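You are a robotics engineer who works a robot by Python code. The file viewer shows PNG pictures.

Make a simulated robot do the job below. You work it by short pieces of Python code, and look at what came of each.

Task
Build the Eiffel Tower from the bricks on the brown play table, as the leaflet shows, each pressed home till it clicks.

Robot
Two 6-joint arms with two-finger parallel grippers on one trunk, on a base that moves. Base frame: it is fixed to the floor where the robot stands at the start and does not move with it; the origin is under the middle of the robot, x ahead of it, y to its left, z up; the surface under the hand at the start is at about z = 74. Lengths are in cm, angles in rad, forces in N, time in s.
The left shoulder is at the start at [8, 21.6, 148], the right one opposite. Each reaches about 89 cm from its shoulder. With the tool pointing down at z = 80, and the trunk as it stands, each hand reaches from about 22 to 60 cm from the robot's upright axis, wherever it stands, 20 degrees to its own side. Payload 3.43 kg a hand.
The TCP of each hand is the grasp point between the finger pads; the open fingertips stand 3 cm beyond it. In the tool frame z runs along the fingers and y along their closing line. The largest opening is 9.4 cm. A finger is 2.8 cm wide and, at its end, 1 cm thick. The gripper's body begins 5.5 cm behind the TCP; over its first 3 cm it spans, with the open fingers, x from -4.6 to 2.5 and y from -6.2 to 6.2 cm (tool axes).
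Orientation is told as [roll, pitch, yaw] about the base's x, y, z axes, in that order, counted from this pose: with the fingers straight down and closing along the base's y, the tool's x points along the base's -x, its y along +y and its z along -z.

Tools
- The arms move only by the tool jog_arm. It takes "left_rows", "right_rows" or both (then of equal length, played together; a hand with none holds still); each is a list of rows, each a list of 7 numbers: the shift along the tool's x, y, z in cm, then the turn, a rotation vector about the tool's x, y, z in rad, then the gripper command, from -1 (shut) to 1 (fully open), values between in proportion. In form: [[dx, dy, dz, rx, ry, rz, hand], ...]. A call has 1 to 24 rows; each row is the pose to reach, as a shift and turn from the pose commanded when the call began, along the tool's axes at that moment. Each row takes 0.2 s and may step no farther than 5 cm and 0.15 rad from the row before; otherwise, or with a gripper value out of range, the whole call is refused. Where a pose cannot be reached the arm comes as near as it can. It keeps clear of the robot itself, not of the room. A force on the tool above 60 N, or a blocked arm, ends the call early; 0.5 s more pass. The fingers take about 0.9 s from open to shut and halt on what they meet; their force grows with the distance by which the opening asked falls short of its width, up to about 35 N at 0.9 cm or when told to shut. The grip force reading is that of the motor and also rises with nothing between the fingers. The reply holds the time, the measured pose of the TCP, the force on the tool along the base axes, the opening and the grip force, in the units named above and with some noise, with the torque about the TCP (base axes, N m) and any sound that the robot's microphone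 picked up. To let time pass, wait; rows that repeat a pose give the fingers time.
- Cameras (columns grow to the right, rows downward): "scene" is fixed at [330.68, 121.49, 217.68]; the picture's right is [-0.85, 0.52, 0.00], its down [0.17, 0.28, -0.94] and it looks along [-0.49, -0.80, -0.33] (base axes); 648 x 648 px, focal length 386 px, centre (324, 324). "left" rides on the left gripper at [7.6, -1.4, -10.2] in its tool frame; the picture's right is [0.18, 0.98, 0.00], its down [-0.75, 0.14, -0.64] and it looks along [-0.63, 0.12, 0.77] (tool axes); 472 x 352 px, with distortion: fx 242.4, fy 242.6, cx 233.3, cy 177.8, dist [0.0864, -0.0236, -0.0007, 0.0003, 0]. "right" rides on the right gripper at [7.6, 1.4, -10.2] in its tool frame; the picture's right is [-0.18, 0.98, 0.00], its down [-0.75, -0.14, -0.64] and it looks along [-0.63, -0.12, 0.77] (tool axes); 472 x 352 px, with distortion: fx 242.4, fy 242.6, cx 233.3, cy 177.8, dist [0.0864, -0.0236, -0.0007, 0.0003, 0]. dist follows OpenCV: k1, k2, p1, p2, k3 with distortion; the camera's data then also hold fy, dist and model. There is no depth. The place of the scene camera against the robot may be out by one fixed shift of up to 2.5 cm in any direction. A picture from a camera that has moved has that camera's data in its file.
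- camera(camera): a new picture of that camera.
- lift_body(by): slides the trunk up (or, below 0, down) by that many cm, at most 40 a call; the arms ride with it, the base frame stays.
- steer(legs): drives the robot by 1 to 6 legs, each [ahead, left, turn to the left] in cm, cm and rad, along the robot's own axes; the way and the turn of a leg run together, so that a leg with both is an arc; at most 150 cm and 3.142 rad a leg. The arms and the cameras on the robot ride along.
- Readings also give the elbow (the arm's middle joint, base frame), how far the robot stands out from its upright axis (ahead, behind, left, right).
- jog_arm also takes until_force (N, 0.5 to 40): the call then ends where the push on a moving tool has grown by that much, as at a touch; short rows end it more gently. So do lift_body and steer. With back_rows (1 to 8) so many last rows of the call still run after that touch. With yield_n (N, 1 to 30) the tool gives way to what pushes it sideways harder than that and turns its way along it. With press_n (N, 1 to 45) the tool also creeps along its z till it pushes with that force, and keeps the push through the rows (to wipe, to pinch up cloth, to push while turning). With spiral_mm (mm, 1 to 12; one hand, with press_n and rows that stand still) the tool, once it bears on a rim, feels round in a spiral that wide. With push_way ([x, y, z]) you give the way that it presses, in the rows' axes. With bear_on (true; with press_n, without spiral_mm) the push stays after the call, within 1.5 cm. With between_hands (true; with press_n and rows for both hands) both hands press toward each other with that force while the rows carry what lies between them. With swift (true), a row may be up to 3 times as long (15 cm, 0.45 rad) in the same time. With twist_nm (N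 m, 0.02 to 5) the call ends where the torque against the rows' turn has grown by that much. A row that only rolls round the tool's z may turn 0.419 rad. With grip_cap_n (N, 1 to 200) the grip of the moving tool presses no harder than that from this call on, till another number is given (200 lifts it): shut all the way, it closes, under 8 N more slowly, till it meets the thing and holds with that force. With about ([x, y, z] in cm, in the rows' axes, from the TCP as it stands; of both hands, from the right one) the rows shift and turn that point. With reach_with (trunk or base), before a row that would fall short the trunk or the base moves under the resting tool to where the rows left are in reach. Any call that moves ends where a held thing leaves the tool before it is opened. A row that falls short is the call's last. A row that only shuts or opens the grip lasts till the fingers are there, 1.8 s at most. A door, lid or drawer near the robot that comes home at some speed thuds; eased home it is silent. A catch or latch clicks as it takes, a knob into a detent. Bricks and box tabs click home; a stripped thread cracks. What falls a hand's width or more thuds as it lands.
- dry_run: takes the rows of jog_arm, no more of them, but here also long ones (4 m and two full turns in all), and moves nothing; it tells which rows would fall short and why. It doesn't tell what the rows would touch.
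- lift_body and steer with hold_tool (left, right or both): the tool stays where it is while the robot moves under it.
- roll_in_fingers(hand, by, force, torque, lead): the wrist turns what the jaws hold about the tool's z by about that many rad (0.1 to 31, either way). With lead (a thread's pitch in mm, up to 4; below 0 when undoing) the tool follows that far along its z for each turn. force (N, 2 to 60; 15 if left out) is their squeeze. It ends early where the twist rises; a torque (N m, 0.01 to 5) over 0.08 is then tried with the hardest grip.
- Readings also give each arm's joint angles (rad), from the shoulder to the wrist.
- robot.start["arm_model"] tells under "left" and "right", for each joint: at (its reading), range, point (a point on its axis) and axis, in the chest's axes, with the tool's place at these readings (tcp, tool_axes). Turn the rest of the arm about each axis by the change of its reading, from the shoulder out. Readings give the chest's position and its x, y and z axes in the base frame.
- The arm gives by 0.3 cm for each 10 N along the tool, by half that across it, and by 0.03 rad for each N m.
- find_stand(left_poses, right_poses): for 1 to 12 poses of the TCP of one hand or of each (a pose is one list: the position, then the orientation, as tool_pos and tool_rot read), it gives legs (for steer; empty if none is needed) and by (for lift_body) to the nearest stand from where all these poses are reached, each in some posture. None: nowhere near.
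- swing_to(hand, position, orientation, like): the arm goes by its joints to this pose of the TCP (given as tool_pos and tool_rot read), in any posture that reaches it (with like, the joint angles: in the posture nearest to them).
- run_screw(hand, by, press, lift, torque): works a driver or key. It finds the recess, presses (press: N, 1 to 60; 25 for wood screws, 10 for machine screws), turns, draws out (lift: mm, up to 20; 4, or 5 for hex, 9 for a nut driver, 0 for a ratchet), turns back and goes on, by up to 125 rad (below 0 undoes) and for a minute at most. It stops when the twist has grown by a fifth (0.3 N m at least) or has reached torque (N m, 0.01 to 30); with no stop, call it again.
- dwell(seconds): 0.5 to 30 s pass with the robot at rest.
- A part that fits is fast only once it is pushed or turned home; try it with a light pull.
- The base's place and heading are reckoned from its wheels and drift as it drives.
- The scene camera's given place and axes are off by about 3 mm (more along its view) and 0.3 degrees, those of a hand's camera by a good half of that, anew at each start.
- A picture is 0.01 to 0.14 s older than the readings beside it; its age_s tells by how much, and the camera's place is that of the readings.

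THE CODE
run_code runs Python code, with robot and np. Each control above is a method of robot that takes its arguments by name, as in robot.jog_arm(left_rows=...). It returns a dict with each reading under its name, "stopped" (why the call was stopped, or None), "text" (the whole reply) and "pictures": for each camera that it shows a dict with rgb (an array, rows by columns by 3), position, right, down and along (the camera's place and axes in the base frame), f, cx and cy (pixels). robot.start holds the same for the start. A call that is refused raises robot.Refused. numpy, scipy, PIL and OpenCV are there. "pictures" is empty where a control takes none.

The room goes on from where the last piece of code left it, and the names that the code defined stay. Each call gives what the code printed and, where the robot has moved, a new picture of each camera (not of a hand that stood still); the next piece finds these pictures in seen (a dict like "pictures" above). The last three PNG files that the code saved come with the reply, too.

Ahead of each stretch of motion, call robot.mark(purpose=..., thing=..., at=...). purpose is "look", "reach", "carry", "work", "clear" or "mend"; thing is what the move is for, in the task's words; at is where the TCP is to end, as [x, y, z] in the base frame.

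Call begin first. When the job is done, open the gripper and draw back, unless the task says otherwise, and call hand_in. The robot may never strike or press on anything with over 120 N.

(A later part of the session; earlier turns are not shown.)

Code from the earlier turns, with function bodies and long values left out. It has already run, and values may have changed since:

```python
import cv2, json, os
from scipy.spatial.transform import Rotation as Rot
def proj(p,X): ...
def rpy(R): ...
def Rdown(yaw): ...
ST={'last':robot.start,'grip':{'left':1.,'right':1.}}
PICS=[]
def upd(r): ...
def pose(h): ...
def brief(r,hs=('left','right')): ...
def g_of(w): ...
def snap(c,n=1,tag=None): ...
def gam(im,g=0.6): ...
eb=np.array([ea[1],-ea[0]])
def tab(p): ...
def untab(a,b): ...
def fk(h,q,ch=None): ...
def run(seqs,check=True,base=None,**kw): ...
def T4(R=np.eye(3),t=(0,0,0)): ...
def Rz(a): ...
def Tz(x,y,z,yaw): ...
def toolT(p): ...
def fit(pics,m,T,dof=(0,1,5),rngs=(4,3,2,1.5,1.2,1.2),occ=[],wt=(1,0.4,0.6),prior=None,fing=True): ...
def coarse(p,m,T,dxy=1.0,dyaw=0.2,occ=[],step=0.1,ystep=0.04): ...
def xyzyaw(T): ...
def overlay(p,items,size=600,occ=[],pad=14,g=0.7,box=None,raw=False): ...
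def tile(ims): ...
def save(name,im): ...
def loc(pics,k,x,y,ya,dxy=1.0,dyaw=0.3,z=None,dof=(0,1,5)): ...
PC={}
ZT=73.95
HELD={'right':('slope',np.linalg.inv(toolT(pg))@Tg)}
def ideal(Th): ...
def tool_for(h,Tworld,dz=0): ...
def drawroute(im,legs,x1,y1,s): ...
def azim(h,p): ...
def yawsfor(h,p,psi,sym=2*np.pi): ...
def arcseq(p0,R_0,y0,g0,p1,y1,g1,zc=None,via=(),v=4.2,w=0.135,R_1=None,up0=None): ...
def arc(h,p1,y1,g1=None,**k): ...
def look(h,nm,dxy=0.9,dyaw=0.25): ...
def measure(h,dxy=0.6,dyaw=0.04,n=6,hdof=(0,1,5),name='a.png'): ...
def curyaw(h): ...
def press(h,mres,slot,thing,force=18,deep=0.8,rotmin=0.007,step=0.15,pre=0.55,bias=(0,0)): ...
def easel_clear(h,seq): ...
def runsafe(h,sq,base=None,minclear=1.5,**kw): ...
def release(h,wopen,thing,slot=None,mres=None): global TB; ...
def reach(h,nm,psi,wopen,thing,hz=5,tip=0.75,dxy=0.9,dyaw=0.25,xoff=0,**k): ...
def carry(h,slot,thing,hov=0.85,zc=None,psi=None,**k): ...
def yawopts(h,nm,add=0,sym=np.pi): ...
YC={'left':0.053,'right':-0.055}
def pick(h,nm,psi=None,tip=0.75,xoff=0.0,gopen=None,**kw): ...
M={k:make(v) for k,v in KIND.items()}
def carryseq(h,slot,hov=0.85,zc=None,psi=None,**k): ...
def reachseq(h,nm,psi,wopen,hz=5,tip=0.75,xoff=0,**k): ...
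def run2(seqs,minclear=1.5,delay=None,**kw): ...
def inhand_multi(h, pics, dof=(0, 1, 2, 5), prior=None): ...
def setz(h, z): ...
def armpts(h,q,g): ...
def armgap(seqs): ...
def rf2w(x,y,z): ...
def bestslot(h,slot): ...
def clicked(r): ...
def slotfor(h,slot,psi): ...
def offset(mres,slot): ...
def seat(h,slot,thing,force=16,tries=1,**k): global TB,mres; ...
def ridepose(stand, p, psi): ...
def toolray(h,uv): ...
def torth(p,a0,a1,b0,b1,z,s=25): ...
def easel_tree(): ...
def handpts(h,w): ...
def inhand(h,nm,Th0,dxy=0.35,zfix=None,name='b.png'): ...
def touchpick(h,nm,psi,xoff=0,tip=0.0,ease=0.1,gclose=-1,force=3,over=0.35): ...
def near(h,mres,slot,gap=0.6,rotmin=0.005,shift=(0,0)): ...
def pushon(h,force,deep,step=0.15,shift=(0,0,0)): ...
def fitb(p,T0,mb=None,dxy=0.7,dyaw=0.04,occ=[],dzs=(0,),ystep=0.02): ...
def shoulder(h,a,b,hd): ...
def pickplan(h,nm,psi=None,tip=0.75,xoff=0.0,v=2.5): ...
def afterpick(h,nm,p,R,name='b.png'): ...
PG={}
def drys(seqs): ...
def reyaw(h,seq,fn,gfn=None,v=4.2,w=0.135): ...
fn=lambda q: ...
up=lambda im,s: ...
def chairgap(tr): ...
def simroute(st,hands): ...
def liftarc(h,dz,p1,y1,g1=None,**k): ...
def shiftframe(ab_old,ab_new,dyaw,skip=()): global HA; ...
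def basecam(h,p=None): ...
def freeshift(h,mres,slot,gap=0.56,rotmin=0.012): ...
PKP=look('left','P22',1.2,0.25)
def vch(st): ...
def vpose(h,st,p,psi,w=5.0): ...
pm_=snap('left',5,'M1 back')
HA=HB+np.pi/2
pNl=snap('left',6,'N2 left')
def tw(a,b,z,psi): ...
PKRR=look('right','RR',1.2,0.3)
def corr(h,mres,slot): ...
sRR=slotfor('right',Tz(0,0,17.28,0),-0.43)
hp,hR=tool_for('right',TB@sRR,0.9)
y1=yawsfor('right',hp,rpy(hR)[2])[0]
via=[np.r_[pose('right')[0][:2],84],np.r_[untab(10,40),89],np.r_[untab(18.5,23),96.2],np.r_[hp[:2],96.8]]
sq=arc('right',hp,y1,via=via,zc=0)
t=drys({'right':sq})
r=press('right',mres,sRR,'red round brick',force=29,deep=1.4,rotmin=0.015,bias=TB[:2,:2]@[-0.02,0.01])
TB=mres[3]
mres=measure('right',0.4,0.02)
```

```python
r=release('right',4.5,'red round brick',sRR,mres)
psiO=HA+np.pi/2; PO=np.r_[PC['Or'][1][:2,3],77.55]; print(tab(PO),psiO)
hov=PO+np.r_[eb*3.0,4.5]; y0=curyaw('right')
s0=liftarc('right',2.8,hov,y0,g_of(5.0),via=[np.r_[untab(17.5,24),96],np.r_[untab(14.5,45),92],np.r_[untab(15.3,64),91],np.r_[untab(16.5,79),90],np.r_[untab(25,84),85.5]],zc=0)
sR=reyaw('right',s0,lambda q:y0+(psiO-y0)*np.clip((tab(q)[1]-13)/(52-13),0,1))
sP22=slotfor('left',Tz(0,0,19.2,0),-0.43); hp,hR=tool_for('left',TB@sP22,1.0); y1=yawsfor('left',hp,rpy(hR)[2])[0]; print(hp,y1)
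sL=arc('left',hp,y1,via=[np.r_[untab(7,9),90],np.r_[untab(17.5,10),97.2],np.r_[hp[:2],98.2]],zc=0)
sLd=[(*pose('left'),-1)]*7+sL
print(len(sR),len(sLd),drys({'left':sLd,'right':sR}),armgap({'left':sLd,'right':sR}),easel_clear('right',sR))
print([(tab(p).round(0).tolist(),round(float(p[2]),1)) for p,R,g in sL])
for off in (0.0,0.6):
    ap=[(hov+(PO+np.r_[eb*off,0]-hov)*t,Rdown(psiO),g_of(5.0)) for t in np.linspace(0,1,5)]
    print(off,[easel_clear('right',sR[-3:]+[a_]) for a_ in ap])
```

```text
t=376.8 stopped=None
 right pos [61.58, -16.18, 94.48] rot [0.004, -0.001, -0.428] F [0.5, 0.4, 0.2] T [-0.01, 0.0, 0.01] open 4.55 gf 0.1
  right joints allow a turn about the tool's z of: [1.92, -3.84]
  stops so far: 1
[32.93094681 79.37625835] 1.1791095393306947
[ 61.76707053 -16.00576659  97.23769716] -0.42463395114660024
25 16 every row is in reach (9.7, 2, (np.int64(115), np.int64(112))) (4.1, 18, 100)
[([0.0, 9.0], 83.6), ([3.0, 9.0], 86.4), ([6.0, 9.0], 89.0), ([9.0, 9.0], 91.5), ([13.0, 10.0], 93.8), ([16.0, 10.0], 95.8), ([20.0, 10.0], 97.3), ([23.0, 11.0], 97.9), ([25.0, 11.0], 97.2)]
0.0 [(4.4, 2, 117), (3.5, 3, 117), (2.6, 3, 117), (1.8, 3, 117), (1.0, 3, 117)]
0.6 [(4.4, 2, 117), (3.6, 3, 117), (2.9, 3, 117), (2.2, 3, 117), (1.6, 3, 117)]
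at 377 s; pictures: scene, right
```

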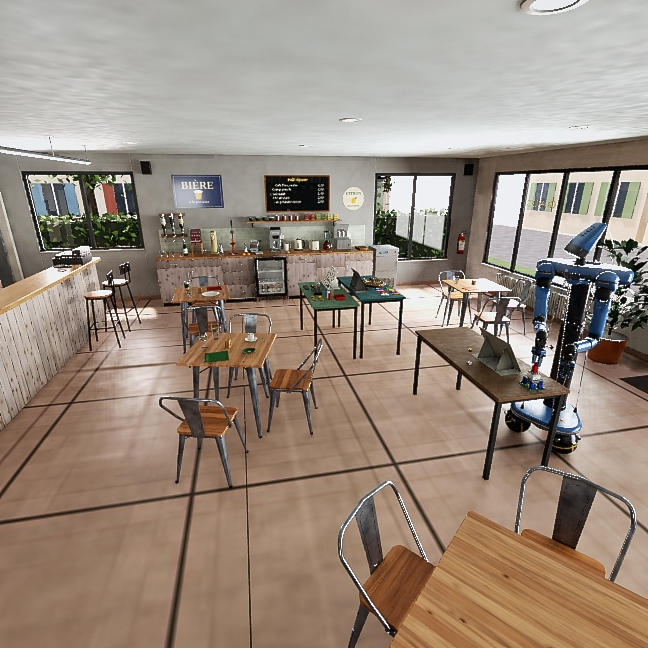

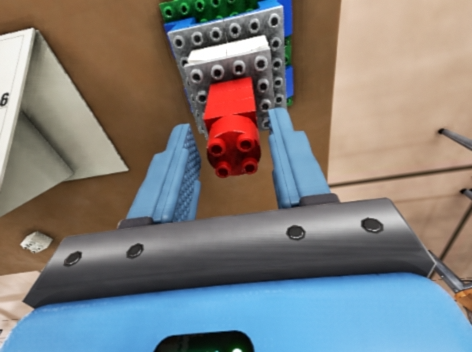

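```python
sR=reyaw('right',s0,lambda q:y0+(psiO-y0)*np.clip((tab(q)[1]-13)/(52-13),0,1),v=4.5,w=0.14); print(len(sR))
robot.mark(purpose='carry',thing='grey 2x2 plate',at=(hp-[0,0,1.0]).tolist())
r=run2({'left':sL,'right':sR},delay={'left':7},minclear=3.5)
mres=measure('left',0.8,0.04); print(offset(mres,sP22))
Th,_=inhand_multi('left',[PG['left'],pm_,pNl,mres[0]],(0,1,2,5))
k,T=PC['Or']; PKO=snap('right',6,'Or hover'); x,y,z,ya=xyzyaw(T)
T,info=loc(PKO,k,x,y,ya,0.9,0.2); print(xyzyaw(T).round(3),tab(T[:2,3]),info,(xyzyaw(T)-[x,y,z,ya]).round(2)); PC['Or']=(k,T); save('b.png',overlay(PKO,[(M[k],T)],350,raw=True))
```

```text
24
left rows 16 ik 0.0 [1.55 0.99 0.75 2.86 0.04 2.52] easel (15.4, 15, 0)
right rows 24 ik 0.07 [0.76 0.9  0.4  2.86 0.   0.77] easel (4.3, 17, 100)
hands apart 27.5
t=382.1 stopped=None
 left pos [61.61, -15.94, 97.46] rot [-0.006, 0.005, -0.424] F [0.3, -0.8, -0.4] T [0.02, -0.02, 0.01] open 3.08 gf 34.7
 right pos [42.22, -85.38, 82.25] rot [0.003, 0.0, 1.179] F [-0.1, -0.6, -0.2] T [0.0, 0.01, 0.05] open 5.04 gf 0.1
  left joints allow a turn about the tool's z of: [2.793, -3.142]
  right joints allow a turn about the tool's z of: [5.061, -0.873]
  stops so far: 1
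held [0.052 0.012 3.088] turn [ 0.    -0.001  0.001] {'rms': 0.41, 'n': 133, 'w': 42.0, 'sd': array([0.013, 0.016, 0.012])}
build [ 61.958 -16.279  74.178   1.145] {'rms': 0.4, 'n': 1509, 'w': 495.0, 'sd': array([0.012, 0.011, 0.036]), 'tilt': array([-0.0035, -0.0049])}
held in build [ 0.185  0.435 20.132  1.571] tool tilt [-0.0073  0.0034]
[0.1846977  0.43531945 0.93159928]
in hand [-0.136  0.04   3.377] turn [ 0.    -0.001  0.001] {'rms': 0.38, 'n': 516, 'w': 164.0, 'sd': array([0.03 , 0.011, 0.052, 0.006])}
[ 43.242 -82.373  73.95    0.92 ] [33.08892822 79.20231418] {'rms': 0.28, 'n': 152, 'w': 70.0, 'sd': array([0.015, 0.015, 0.02 ])} [ 0.21  0.1   0.   -0.  ]
at 382 s; pictures: scene, right, left, a.png, b.png
```

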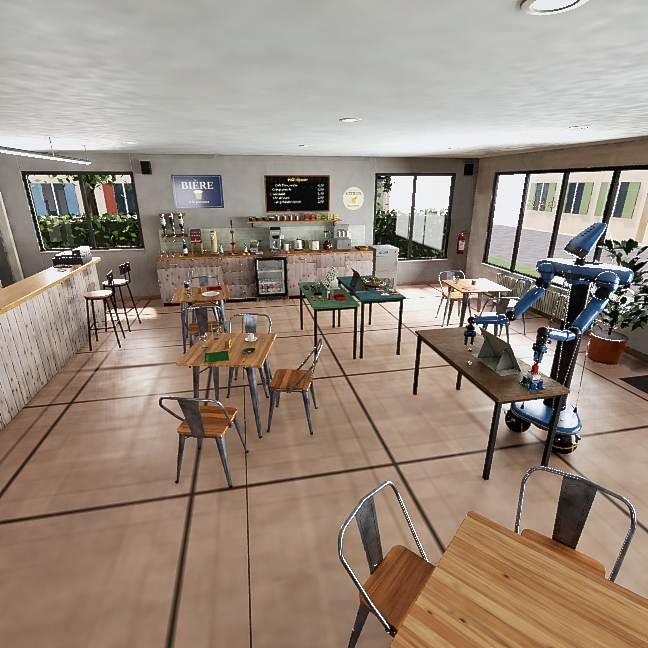

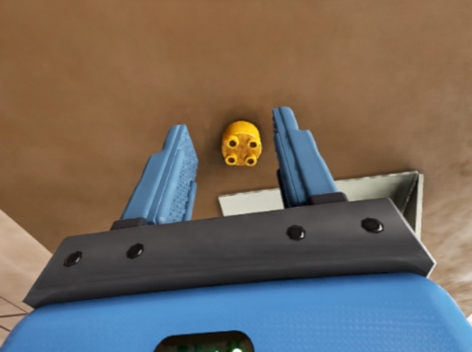

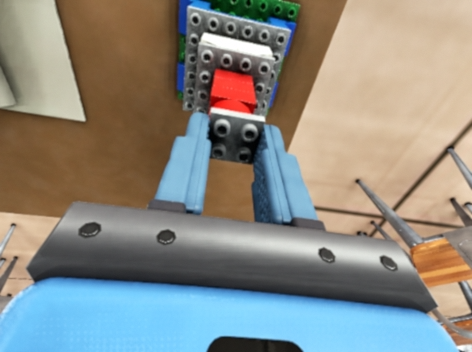

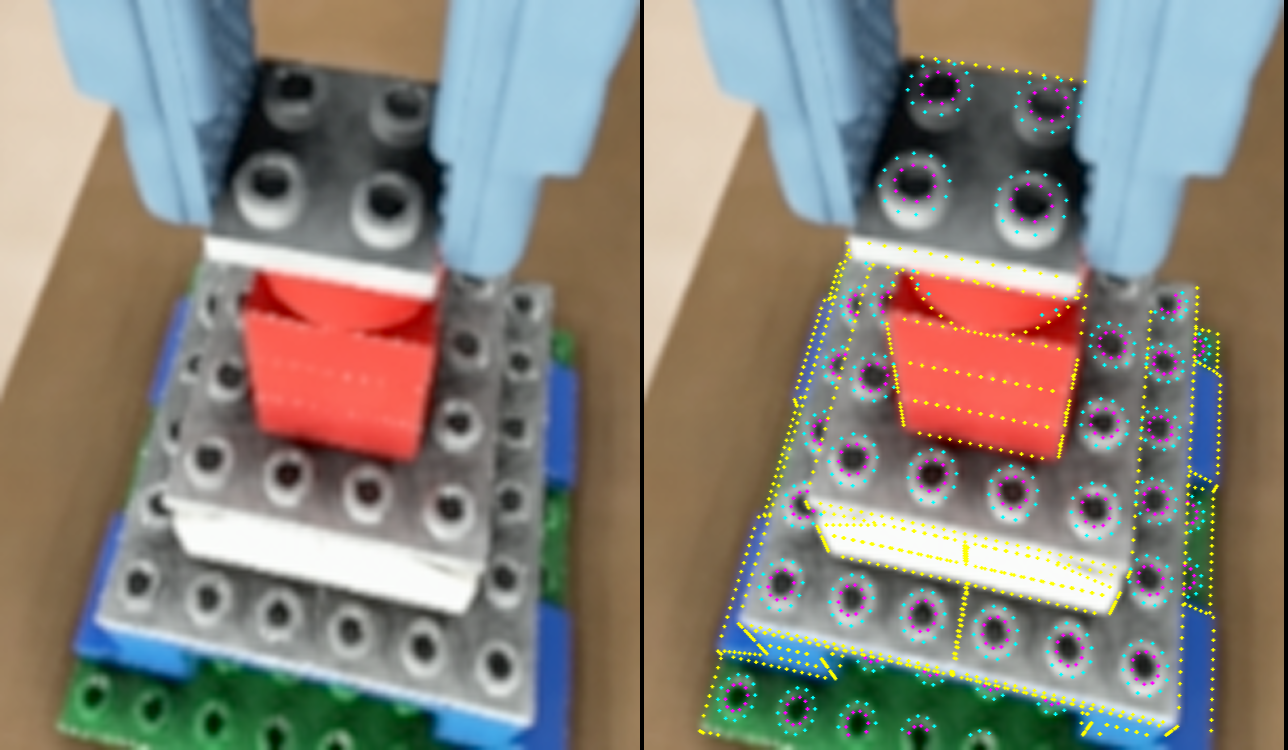

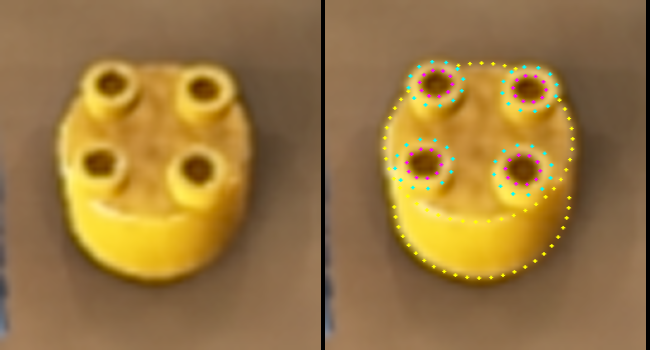

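```python
for p in (PG['left'],pm_,pNl,mres[0]): inhand_multi('left',[p],(0,1,2,5))
keep=HELD['left']
for i in (72,73,74):
    p=PICS[i]; st=p['state']; print(i,st['left_tool_pos'],st['left_opening'],toolT(p)[:3,3].round(2))
    for R_ in (Tz(0,0,0,0),Tz(0,0,0,np.pi/2)):
        try:
            Tt=toolT(p); T0=Tz(*Tt[:2,3],ZT,rpy(Tt[:3,:3])[2])@R_; T0=coarse(p,M['p36'],T0,0.6,0.02,step=0.1,ystep=0.02)
            Tg,info=fit(p,M['p36'],T0,dof=(0,1,2,5),rngs=(2,1.5,1.5,1.2,1.2)); print('   ',(np.linalg.inv(Tt)@Tg)[:3,3].round(3),Tg[2,3].round(3),info)
        except Exception as e: print('fail')
T0,_=loc(PKP,'p22',*xyzyaw(PC['P22'][1])[[0,1,3]],0.3,0.05) if False else (None,None)
ims=[]
for z in (3.1,3.35):
    setz('left',z); Tw,ih=fit(mres[0],M['p22'],mres[1]@HELD['left'][1],rngs=(2,1.5,1.2,1.2)); print(z,ih); ims.append(overlay(mres[0],[(M['p22'],Tw)],650,pad=8,g=0.6))
HELD['left']=keep; save('a.png',tile(ims))
```

```text
in hand [0.018 0.004 3.094] turn [ 0.    -0.001  0.003] {'rms': 0.33, 'n': 133, 'w': 50.0, 'sd': array([0.048, 0.022, 0.085, 0.012])}
in hand [-0.191  0.033  3.469] turn [ 0.    -0.001 -0.002] {'rms': 0.3, 'n': 129, 'w': 45.0, 'sd': array([0.059, 0.023, 0.102, 0.013])}
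in hand [-0.178  0.062  3.454] turn [ 0.    -0.001  0.002] {'rms': 0.32, 'n': 129, 'w': 48.0, 'sd': array([0.054, 0.022, 0.098, 0.012])}
in hand [-0.025  0.03   3.23 ] turn [ 0.    -0.001  0.   ] {'rms': 0.39, 'n': 133, 'w': 44.0, 'sd': array([0.052, 0.021, 0.09 , 0.012])}
72 [79.08, -27.13, 78.29] 9.4 [ 79.04 -27.1   78.27]
    [0.745 0.212 4.593] 73.675 {'rms': 0.46, 'n': 580, 'w': 120.0, 'sd': array([0.012, 0.014, 0.029, 0.003])}
    [ 0.101 -0.502  4.377] 73.889 {'rms': 0.37, 'n': 557, 'w': 58.0, 'sd': array([0.019, 0.035, 0.077, 0.006])}
73 [79.73, -26.91, 77.54] 9.4 [ 79.59 -26.83  77.64]
    [ 0.579 -0.046  3.649] 73.988 {'rms': 0.3, 'n': 549, 'w': 217.0, 'sd': array([0.008, 0.011, 0.022, 0.002])}
    [-0.291  0.772  3.79 ] 73.847 {'rms': 0.36, 'n': 604, 'w': 63.0, 'sd': array([0.015, 0.035, 0.067, 0.006])}
74 [79.55, -26.87, 77.74] 8.91 [ 79.44 -26.85  77.66]
    [ 5.890e-01 -3.000e-03  3.715e+00] 73.95 {'rms': 0.3, 'n': 540, 'w': 216.0, 'sd': array([0.008, 0.011, 0.023, 0.002])}
    [-0.257  0.808  3.801] 73.862 {'rms': 0.37, 'n': 604, 'w': 63.0, 'sd': array([0.015, 0.035, 0.067, 0.006])}
3.1 {'rms': 0.4, 'n': 133, 'w': 43.0, 'sd': array([0.013, 0.016, 0.012])}
3.35 {'rms': 0.4, 'n': 129, 'w': 41.0, 'sd': array([0.014, 0.019, 0.013])}
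at 382 s; pictures: a.png
```

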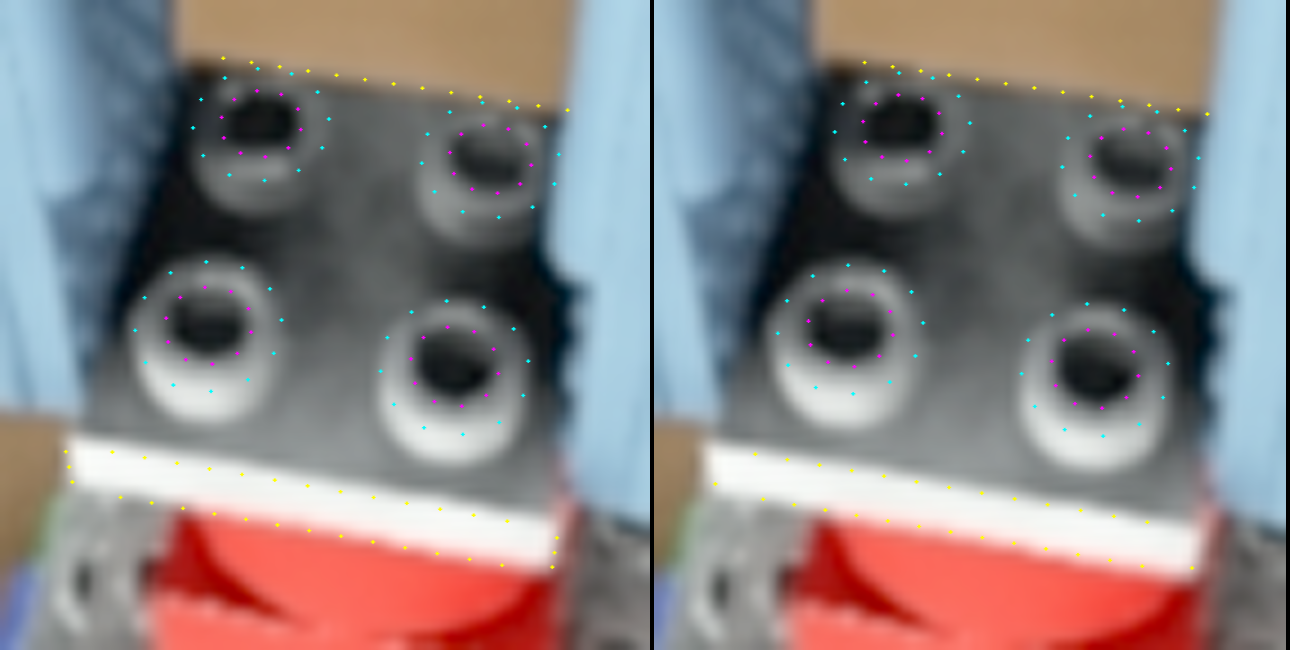

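```python
setz('left',3.14); TB=mres[3]; mres=measure('left',0.3,0.02)
near('left',mres,sP22,gap=0.62,rotmin=0.012,shift=(0.0,0.03)); TB=mres[3]; mres=measure('left',0.4,0.02); print(offset(mres,sP22))
```

```text
held [0.026 0.018 3.14 ] turn [ 0.    -0.001  0.   ] {'rms': 0.39, 'n': 133, 'w': 44.0, 'sd': array([0.013, 0.016, 0.012])}
build [ 61.959 -16.278  74.176   1.146] {'rms': 0.41, 'n': 1511, 'w': 492.0, 'sd': array([0.012, 0.011, 0.036]), 'tilt': array([-0.0034, -0.0048])}
held in build [ 0.19   0.413 20.081  1.571] tool tilt [-0.0073  0.0034]
near [ 0.275 -0.334 -0.879] [0. 0. 0.]
t=382.8 stopped=None
 left pos [61.9, -16.38, 96.97] rot [-0.006, 0.005, -0.424] F [0.0, 0.4, -0.5] T [-0.02, -0.01, 0.01] open 3.08 gf 34.6
  left joints allow a turn about the tool's z of: [2.793, -3.142]
  stops so far: 1
held [0.024 0.011 3.14 ] turn [ 0.    -0.001  0.002] {'rms': 0.41, 'n': 133, 'w': 42.0, 'sd': array([0.013, 0.017, 0.012])}
build [ 61.817 -16.349  74.165   1.143] {'rms': 0.4, 'n': 1476, 'w': 508.0, 'sd': array([0.012, 0.01 , 0.034]), 'tilt': array([-0.0041, -0.0023])}
held in build [-0.137 -0.089 19.727  1.571] tool tilt [-0.009   0.0047]
[-0.13703913 -0.0894118   0.52743016]
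at 383 s; pictures: scene, left, a.png
```

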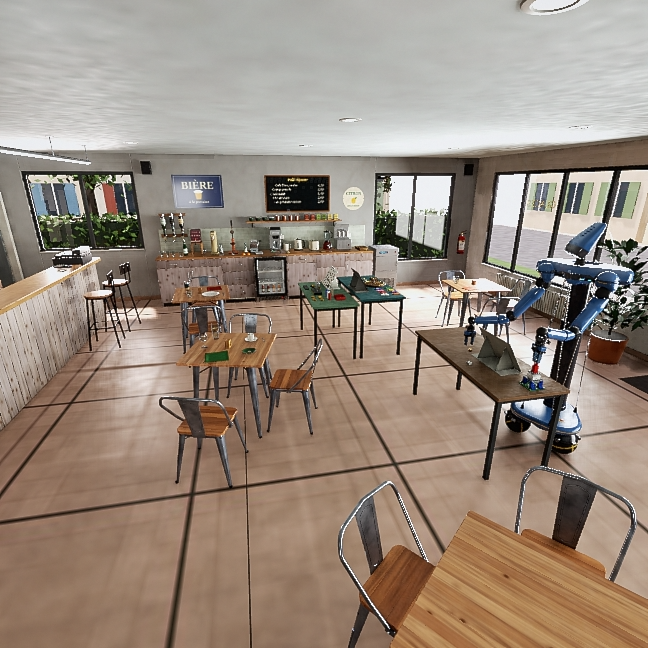

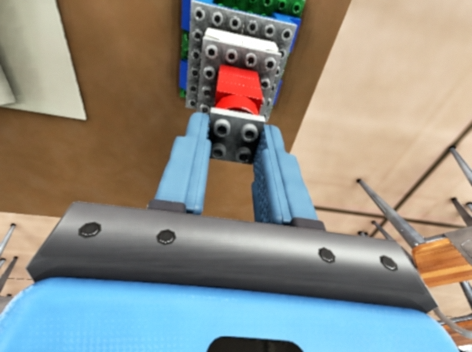

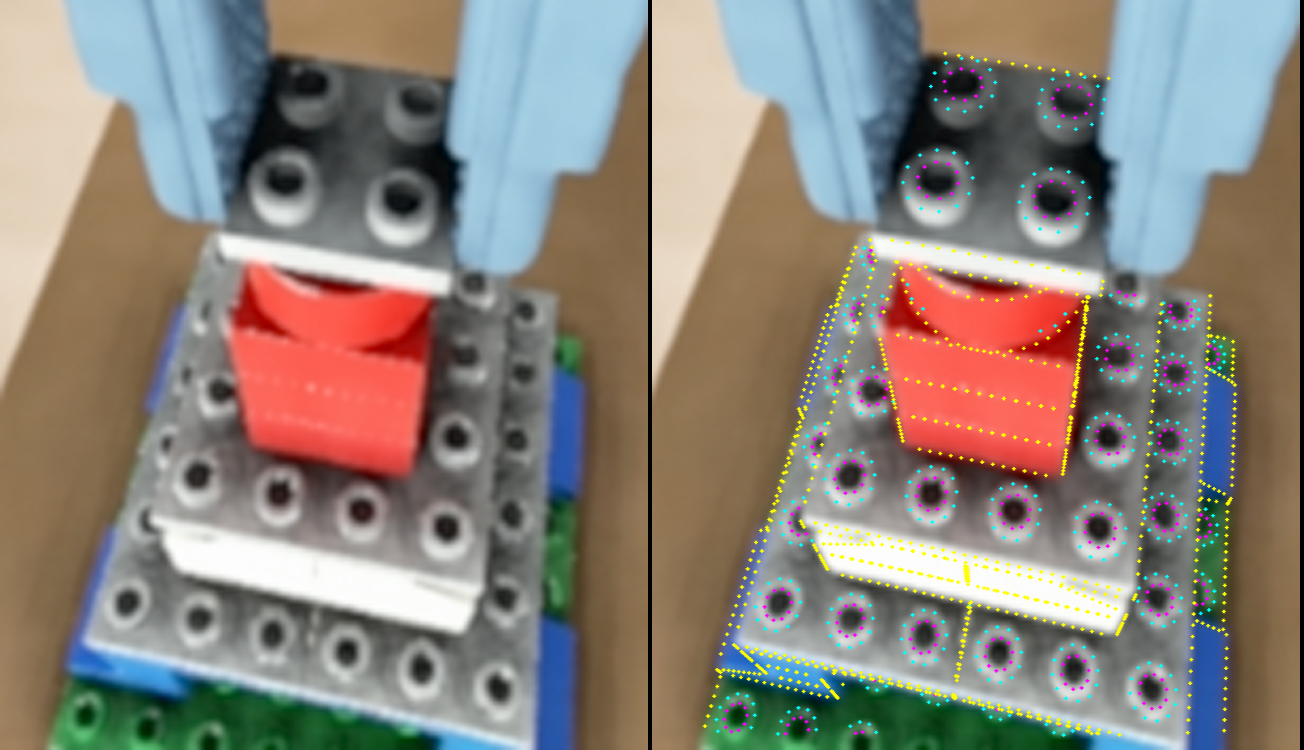

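```python
r=freeshift('left',mres,Tz(0.01,0.04,0,0)@sP22,gap=0.55); TB=mres[3]; mres=measure('left',0.4,0.02); o=offset(mres,sP22); print('OFFSET',o.round(3))
if np.hypot(o[0],o[1]-0.03)<0.09:
    r=press('left',mres,sP22,'grey 2x2 plate',force=29,deep=1.4,rotmin=0.015,bias=TB[:2,:2]@[0,0.03]); TB=mres[3]; mres=measure('left',0.4,0.02); print('OFFSET',offset(mres,sP22).round(3),clicked(r))
```

```text
shift [-0.055  0.185 -0.528] up 0.022
t=383.6 stopped=None
 left pos [62.07, -16.1, 96.95] rot [-0.006, 0.005, -0.424] F [-0.8, 0.3, 0.2] T [-0.01, 0.02, 0.03] open 3.08 gf 34.4
  left joints allow a turn about the tool's z of: [2.793, -3.142]
  stops so far: 1
held [0.016 0.024 3.14 ] turn [ 0.    -0.001  0.004] {'rms': 0.43, 'n': 133, 'w': 41.0, 'sd': array([0.014, 0.016, 0.012])}
build [ 61.88  -16.377  74.167   1.141] {'rms': 0.4, 'n': 1445, 'w': 468.0, 'sd': array([0.012, 0.011, 0.035]), 'tilt': array([-0.0033, -0.0037])}
held in build [ 0.082  0.022 19.683  1.571] tool tilt [-0.0075  0.0027]
OFFSET [0.082 0.022 0.483]
shift [-0.039 -0.073 -0.482] turn [0. 0. 0.]
t=387.1 stopped=stopped in row 15 (left hand): the force on the tool changed by as much as was asked; the commanded pose now lies on the row's line, as far along as the tool got
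 left pos [62.17, -16.22, 96.71] rot [-0.001, -0.002, -0.424] F [0.9, 0.8, 1.4] T [-0.06, 0.06, 0.01] open 3.08 gf 34.9
  left joints allow a turn about the tool's z of: [2.793, -3.142]
  stops so far: 1
  stopped in row 15 (left hand): the force on the tool changed by as much as was asked; the commanded pose now lies on the row's line, as far along as the tool got
seat [ 62.03 -16.17  96.47]
held [0.019 0.011 3.14 ] turn [ 0.    -0.001 -0.001] {'rms': 0.45, 'n': 133, 'w': 39.0, 'sd': array([0.014, 0.016, 0.012])}
build [ 61.925 -16.407  74.156   1.146] {'rms': 0.38, 'n': 1419, 'w': 489.0, 'sd': array([0.012, 0.01 , 0.034]), 'tilt': array([-0.0031, -0.0035])}
held in build [ 0.043 -0.09  19.369  1.574] tool tilt [-0.0057  0.0006]
OFFSET [ 0.043 -0.09   0.169] False
at 387 s; pictures: scene, left, a.png
```

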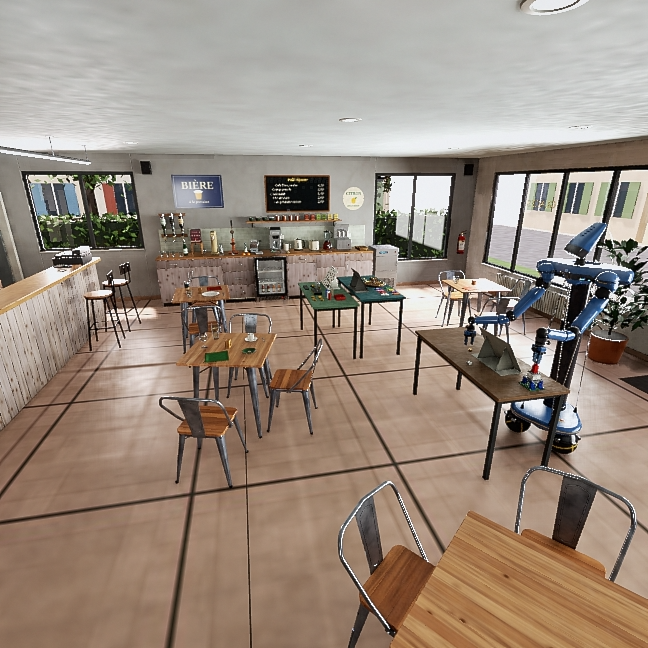

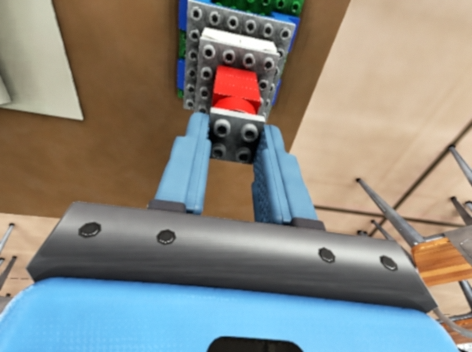

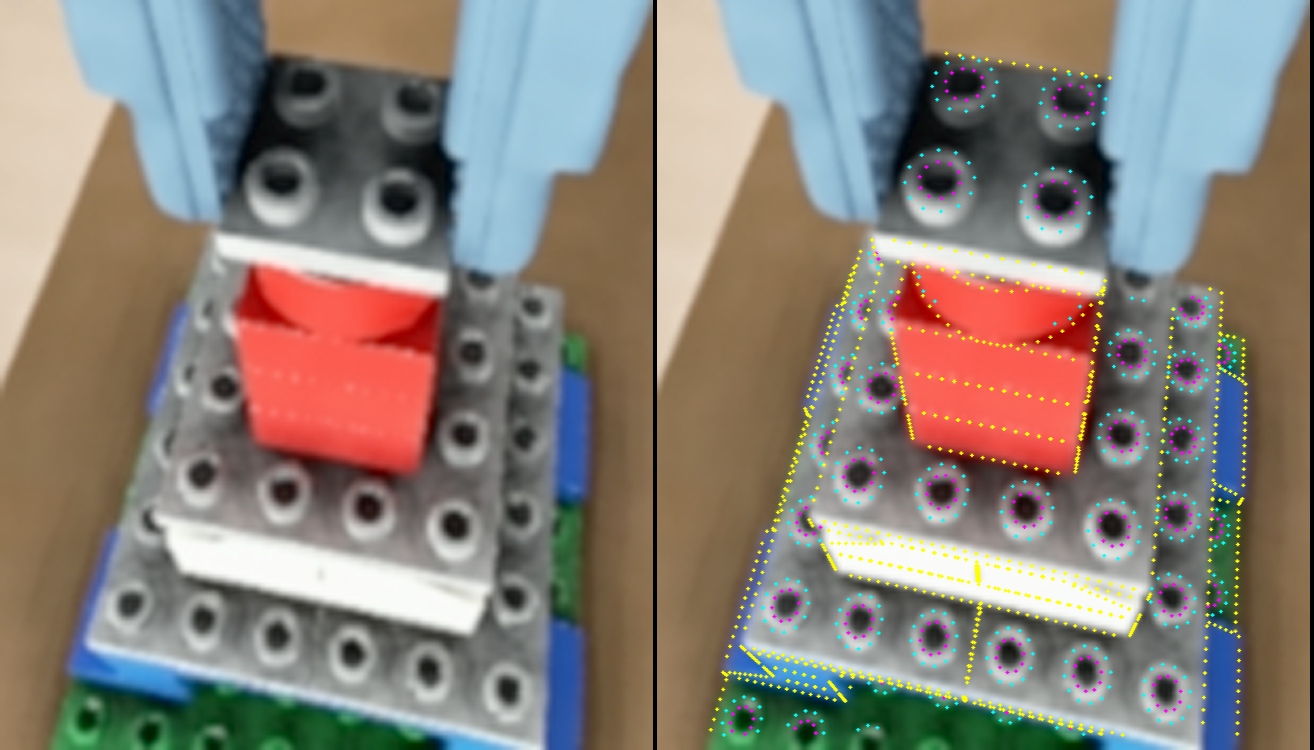

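```python
r=pushon('left',33,1.6,step=0.2,shift=np.r_[TB[:2,:2]@[-0.04,0.04],0]); TB=mres[3]; mres=measure('left',0.4,0.02); print('OFFSET',offset(mres,sP22).round(3),clicked(r))
```

```text
t=389.3 stopped=None
 left pos [61.97, -16.22, 96.31] rot [0.003, -0.006, -0.423] F [0.3, 1.9, 26.9] T [0.11, 0.2, 0.0] open 3.08 gf 35.2
  left joints allow a turn about the tool's z of: [2.793, -3.142]
  heard: click
  stops so far: 1
held [0.023 0.005 3.14 ] turn [ 0.    -0.001 -0.001] {'rms': 0.4, 'n': 133, 'w': 44.0, 'sd': array([0.013, 0.017, 0.012])}
build [ 61.928 -16.203  73.996   1.147] {'rms': 0.38, 'n': 1403, 'w': 480.0, 'sd': array([0.012, 0.01 , 0.034]), 'tilt': array([-0.001 , -0.0069])}
held in build [ 1.200e-02 -8.000e-02  1.908e+01  1.572e+00] tool tilt [ 0.0017 -0.0058]
OFFSET [ 0.012 -0.08  -0.12 ] True
at 389 s; pictures: scene, left, a.png
```

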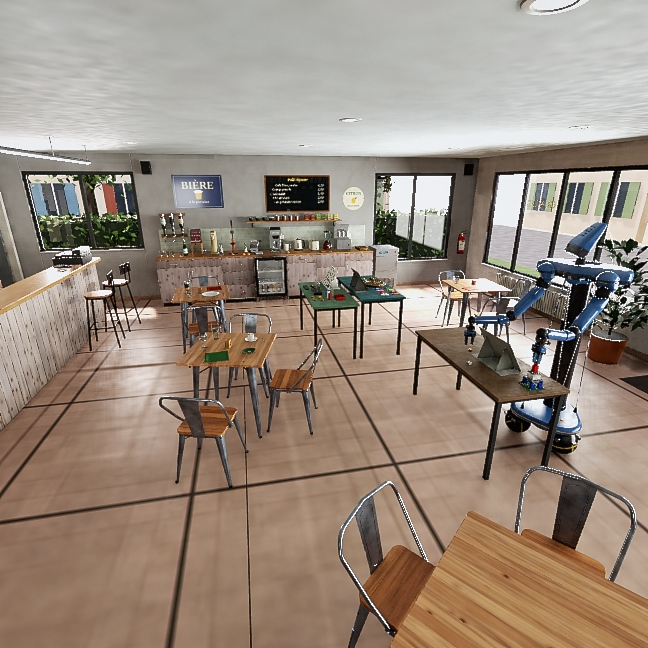

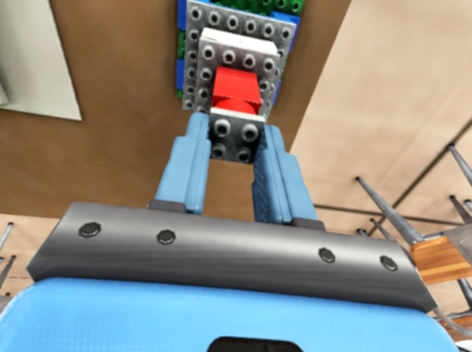

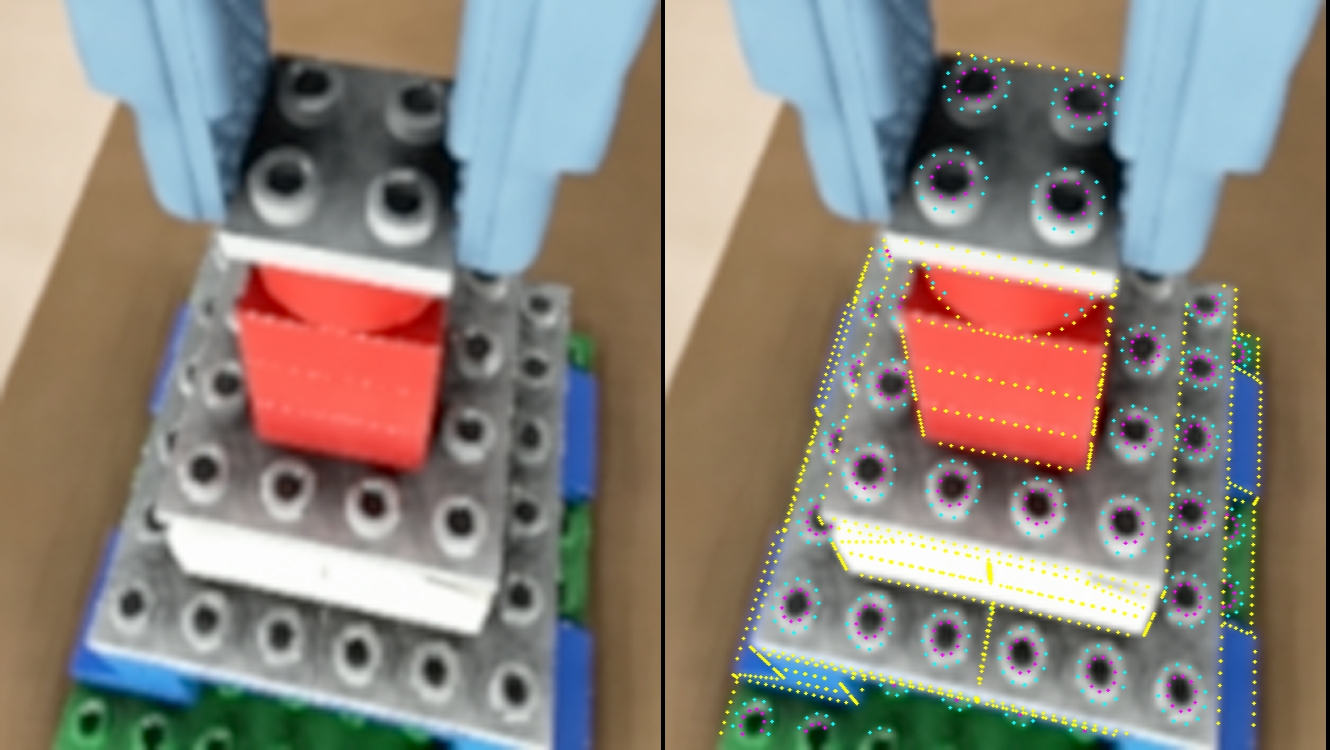

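```python
r=release('left',4.5,'grey 2x2 plate',sP22,mres)
ps=snap('scene',16,'scene Or'); x0,y0_,s_=455,300,14
im=cv2.resize(gam(ps['rgb'][y0_:y0_+68,x0:x0+70],0.7),None,fx=s_,fy=s_,interpolation=cv2.INTER_CUBIC)
q=np.array(ST['last']['right_joint angles']); p_,R_,pts=fk('right',q)
P=np.array([pts[5],pts[3],pts[6],p_,np.r_[untab(32,72.8),100.2],np.r_[untab(32,30.45),100.2],np.r_[PC['Or'][1][:2,3],ZT+1]])
for u,v in proj(ps,P): cv2.drawMarker(im,(int((u-x0+.5)*s_),int((v-y0_+.5)*s_)),(255,0,255),cv2.MARKER_CROSS,14,2)
save('a.png',im); print('cm per px',np.linalg.norm(ps['position']-pts[5])/386, ((pts[5]-ps['position'])@ps['along'])/386, pts[5],tab(pts[5]))
save('b.png',torth(PKO,14,44,60,86,ZT,s=26))
```

```text
t=390.1 stopped=None
 left pos [61.78, -16.33, 95.99] rot [-0.004, 0.0, -0.423] F [0.3, -0.8, -0.1] T [0.03, 0.01, -0.02] open 4.59 gf 0.0
  left joints allow a turn about the tool's z of: [2.793, -3.142]
  stops so far: 1
cm per px 0.9661521631494947 0.897601824164267 [ 42.29790931 -85.23499319 102.80762266] [33.30840182 82.20788327]
at 390 s; pictures: scene, left, a.png, b.png
```

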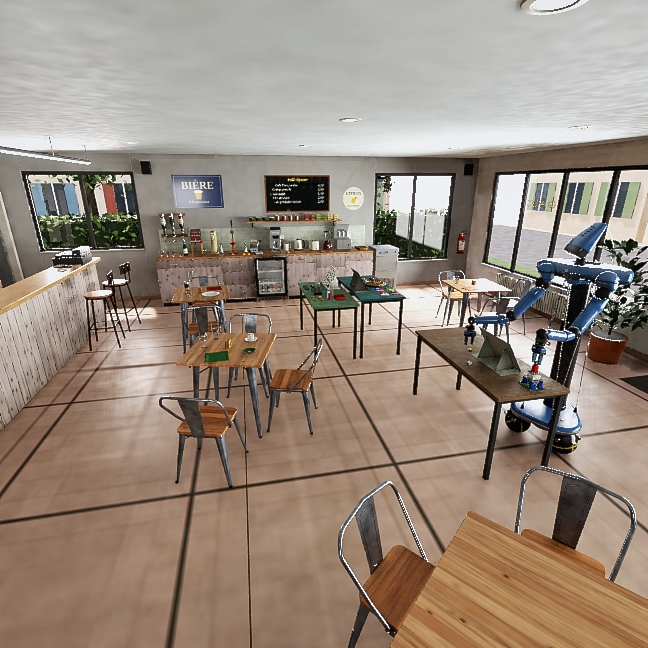

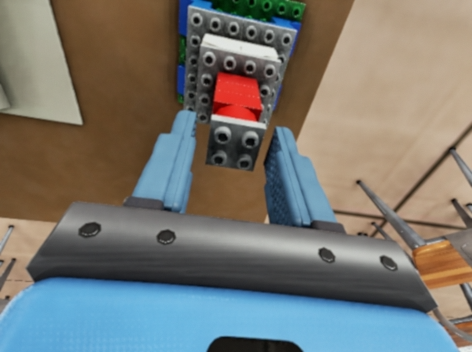

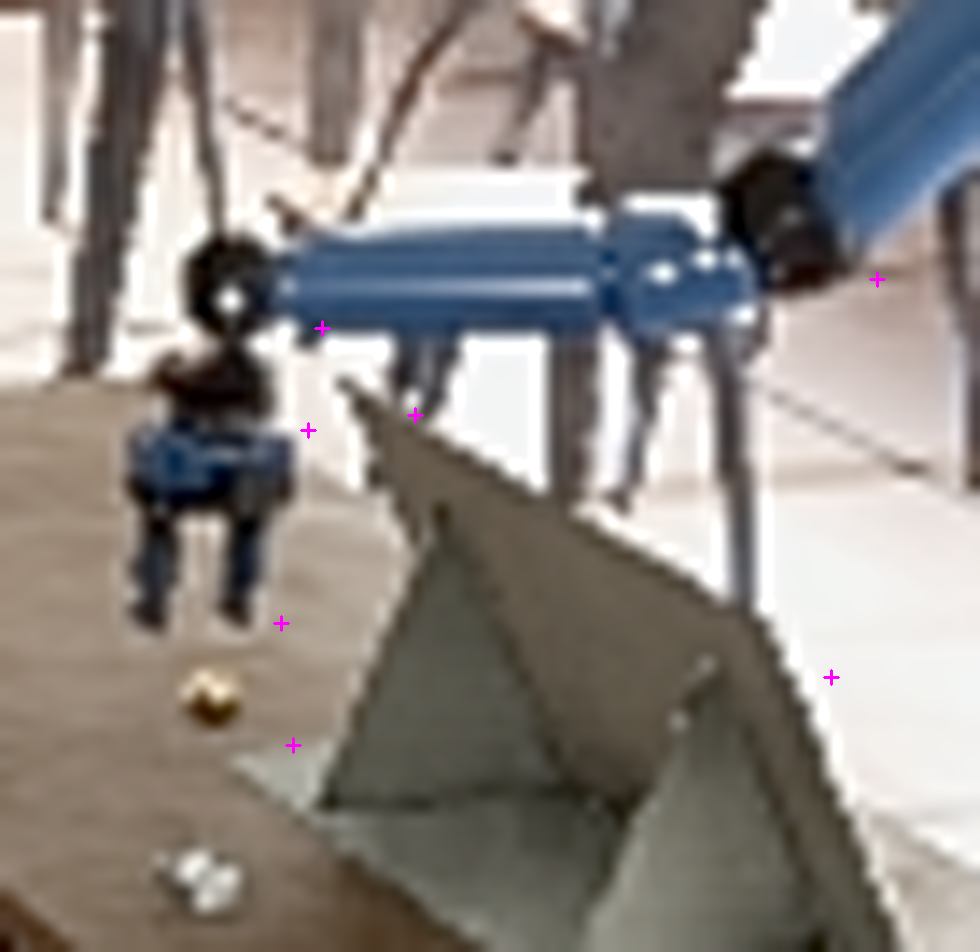

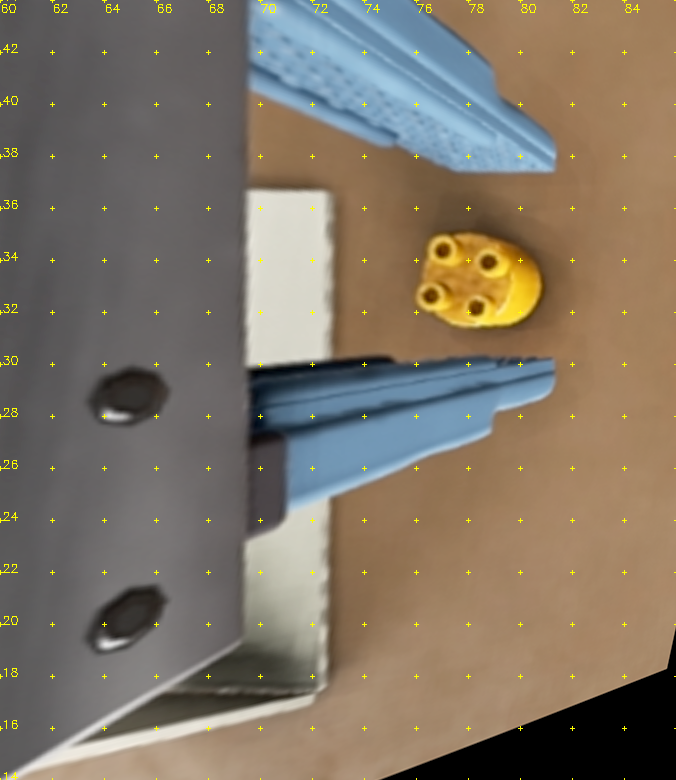

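```python
h='right'; k,Tw=PC['Or']; R=Rdown(psiO); p=Tw[:3,3]+[0,0,3.62]+R[:,0]*0.55; print(tab(p))
robot.mark(purpose='reach',thing='orange round brick',at=p.tolist())
b_=basecam(h,PKO); p0=b_[h][0]; g=ST['grip'][h]
s=[(p0+(p-p0)*np.array([u,u,v]),R,g) for u,v in ((0.15,0.35),(0.45,0.7),(0.8,0.93),(1,1))]+[(p,R,g),(p,R,-1),(p,R,-1)]
r=run({h:s},base=b_); brief(r,[h])
pg=snap(h,6,'gripped'); PG[h]=pg; Tt=toolT(pg); Th=np.linalg.inv(T4(R,p))@Tw; Th[1,3]=YC[h]
T0=Tt@Th; T0=Tz(*T0[:2,3],ZT,xyzyaw(T0)[3]); T0=coarse(pg,M[k],T0,0.35,0.12,step=0.05,ystep=0.03)
Tg,info=fit(pg,M[k],T0,rngs=(2,1.5,1.2,1.2)); Tg2,i2=fit(pg,M[k],Tg,dof=(0,1,2,5),rngs=(2,1.5,1.2,1.2))
HELD[h]=(k,np.linalg.inv(Tt)@Tg); print('in hand',HELD[h][1][:3,3].round(3),xyzyaw(Tg).round(3),info,'z free',(np.linalg.inv(Tt)@Tg2)[:3,3].round(3),i2)
save('b.png',overlay(pg,[(M[k],Tg)],450,raw=True,pad=25))
ps2=snap('scene',10,'scene Or grip'); save('a.png',cv2.resize(gam(ps2['rgb'][y0_:y0_+68,x0:x0+70],0.7),None,fx=10,fy=10,interpolation=cv2.INTER_CUBIC))
```

```text
[33.08892822 79.75231418]
t=392.4 stopped=None
 right pos [43.08, -82.8, 77.7] rot [0.001, 0.0, 1.178] F [-0.4, -0.6, 0.4] T [-0.01, 0.01, 0.02] open 3.04 gf 35.3
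  left_mean force: [-0.04, 0.05, 0.16]
  right_mean force: [0.1, 0.19, -0.21]
  right joints allow a turn about the tool's z of: [5.061, -0.873]
  stops so far: 1
in hand [-0.481 -0.066  3.723] [ 43.02  -82.258  73.95    0.914] {'rms': 0.3, 'n': 131, 'w': 54.0, 'sd': array([0.013, 0.012, 0.016])} z free [-0.52  -0.076  3.79 ] {'rms': 0.3, 'n': 131, 'w': 55.0, 'sd': array([0.029, 0.04 , 0.077, 0.016])}
at 392 s; pictures: scene, right, b.png, a.png
```

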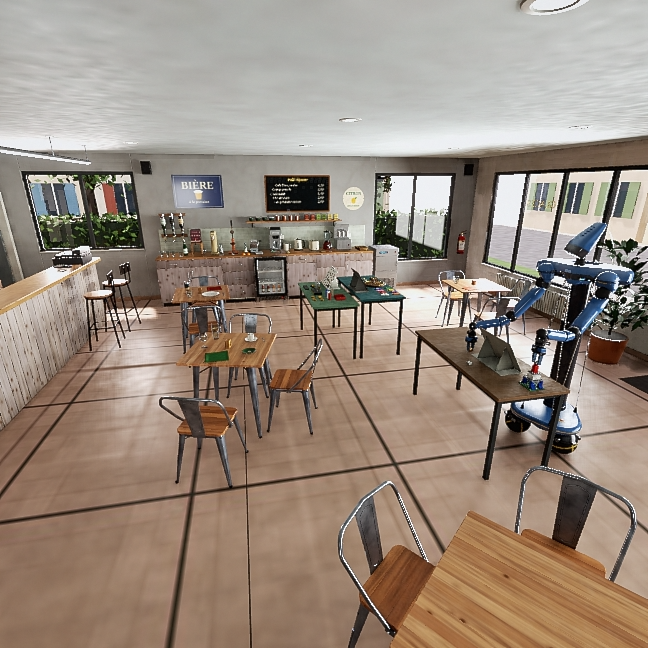

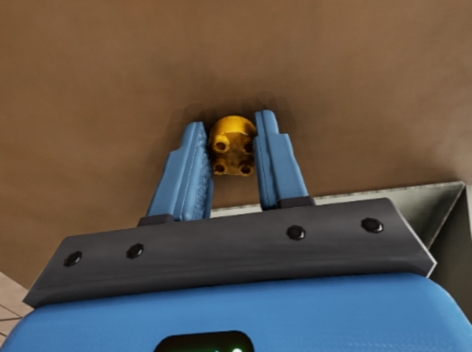

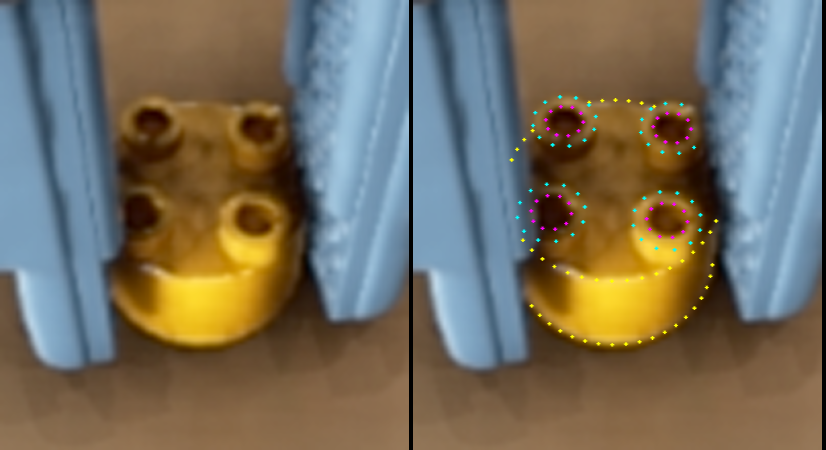

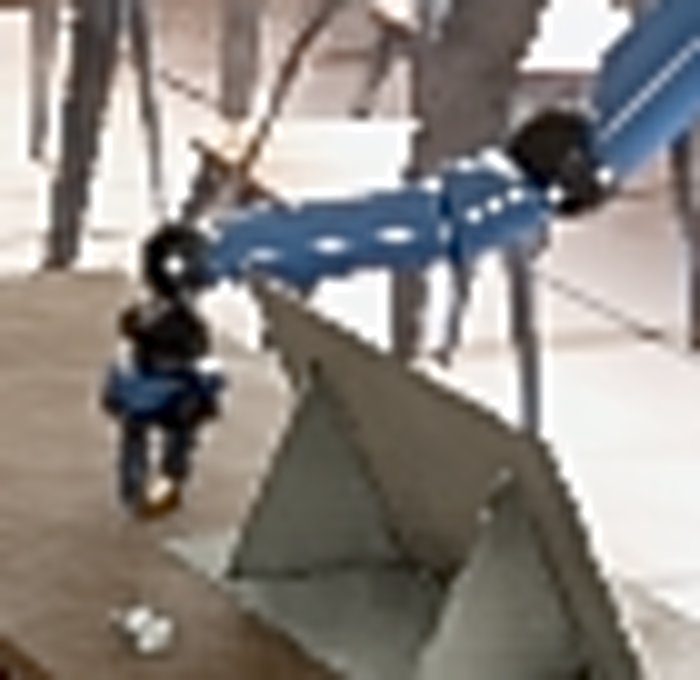

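```python
h='right'; setz(h,3.73)
Th=HELD[h][1]; cands=[Tz(0,0,19.84,i*np.pi/2) for i in range(4)]
sOr=min(cands,key=lambda s:abs((rpy((TB@s@np.linalg.inv(Th))[:3,:3])[2]-1.4+np.pi)%(2*np.pi)-np.pi))
Tt=TB@sOr@np.linalg.inv(Th); y1=rpy(Tt[:3,:3])[2]; hp=(TB@sOr)[:3,3]-Rdown(y1)@Th[:3,3]+[0,0,0.95]; print(hp,y1)
y0=curyaw(h); p0=pose(h)[0]
via=[p0+np.r_[eb*0.8,2.5],np.r_[untab(31,83.5),84],np.r_[untab(23,83.5),87],np.r_[untab(16.3,78),90],np.r_[untab(15.3,64),91],np.r_[untab(14.5,45),92],np.r_[untab(17.5,27),96.3],np.r_[untab(21,18),99.2],np.r_[hp[:2],99.6]]
s0=arc(h,hp,y0,via=via,zc=0)
sR=reyaw(h,s0,lambda q:y0+(y1-y0)*np.clip((34-tab(q)[1])/(34-14),0,1),v=4.5)
pLr=np.r_[untab(-1,2),90.5]
sL=liftarc('left',2.2,pLr,0.2,g_of(8.0),via=[np.r_[untab(18,10),97.8]],zc=0)
t=drys({'left':sL,'right':sR}); print(len(sL),len(sR),t,armgap({'left':sL,'right':sR}),easel_clear(h,sR),easel_clear(h,sR[1:]))
print([(tab(p).round(0).tolist(),round(float(p[2]),1)) for p,R,g in sR]); print([(tab(p).round(0).tolist(),round(float(p[2]),1),round(g,2)) for p,R,g in sL])
```

```text
[ 61.78675058 -16.67278875  98.47      ] 1.4140537452491215
9 22 right hand would fall short: row 17, 18, 19 (row 17: joint 5 at its end (1 is at the shoulder); short by 4.6 cm and 0.052 rad; no clear posture reaches the last pose from here; it does with the base 7.1 cm ahead and 7.1 to the left; with reach_with the robot looks for a place from which the rows are in reach) (13.9, 20, (np.int64(4), np.int64(15))) (2.2, 0, 117) (5.0, 3, 0)
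[([33.0, 80.0], 79.8), ([31.0, 83.0], 83.1), ([27.0, 83.0], 85.3), ([23.0, 83.0], 86.9), ([20.0, 81.0], 88.5), ([17.0, 77.0], 89.6), ([16.0, 73.0], 90.3), ([16.0, 69.0], 90.7), ([15.0, 64.0], 91.0), ([15.0, 60.0], 91.2), ([15.0, 55.0], 91.5), ([15.0, 51.0], 91.7), ([15.0, 46.0], 92.2), ([15.0, 42.0], 92.9), ([16.0, 38.0], 93.8), ([16.0, 33.0], 94.8), ([17.0, 29.0], 95.9), ([18.0, 25.0], 97.0), ([20.0, 21.0], 98.2), ([22.0, 17.0], 99.1), ([24.0, 13.0], 99.4), ([25.0, 11.0], 98.5)]
[([25.0, 11.0], 98.2, -0.04), ([23.0, 11.0], 98.1, np.float64(0.04)), ([19.0, 10.0], 97.6, np.float64(0.2)), ([15.0, 9.0], 96.6, np.float64(0.37)), ([11.0, 7.0], 95.3, np.float64(0.52)), ([8.0, 6.0], 93.9, np.float64(0.67)), ([4.0, 4.0], 92.6, np.float64(0.7)), ([1.0, 3.0], 91.2, np.float64(0.7)), ([-1.0, 2.0], 90.5, np.float64(0.7))]
at 392 s; pictures: scene
```

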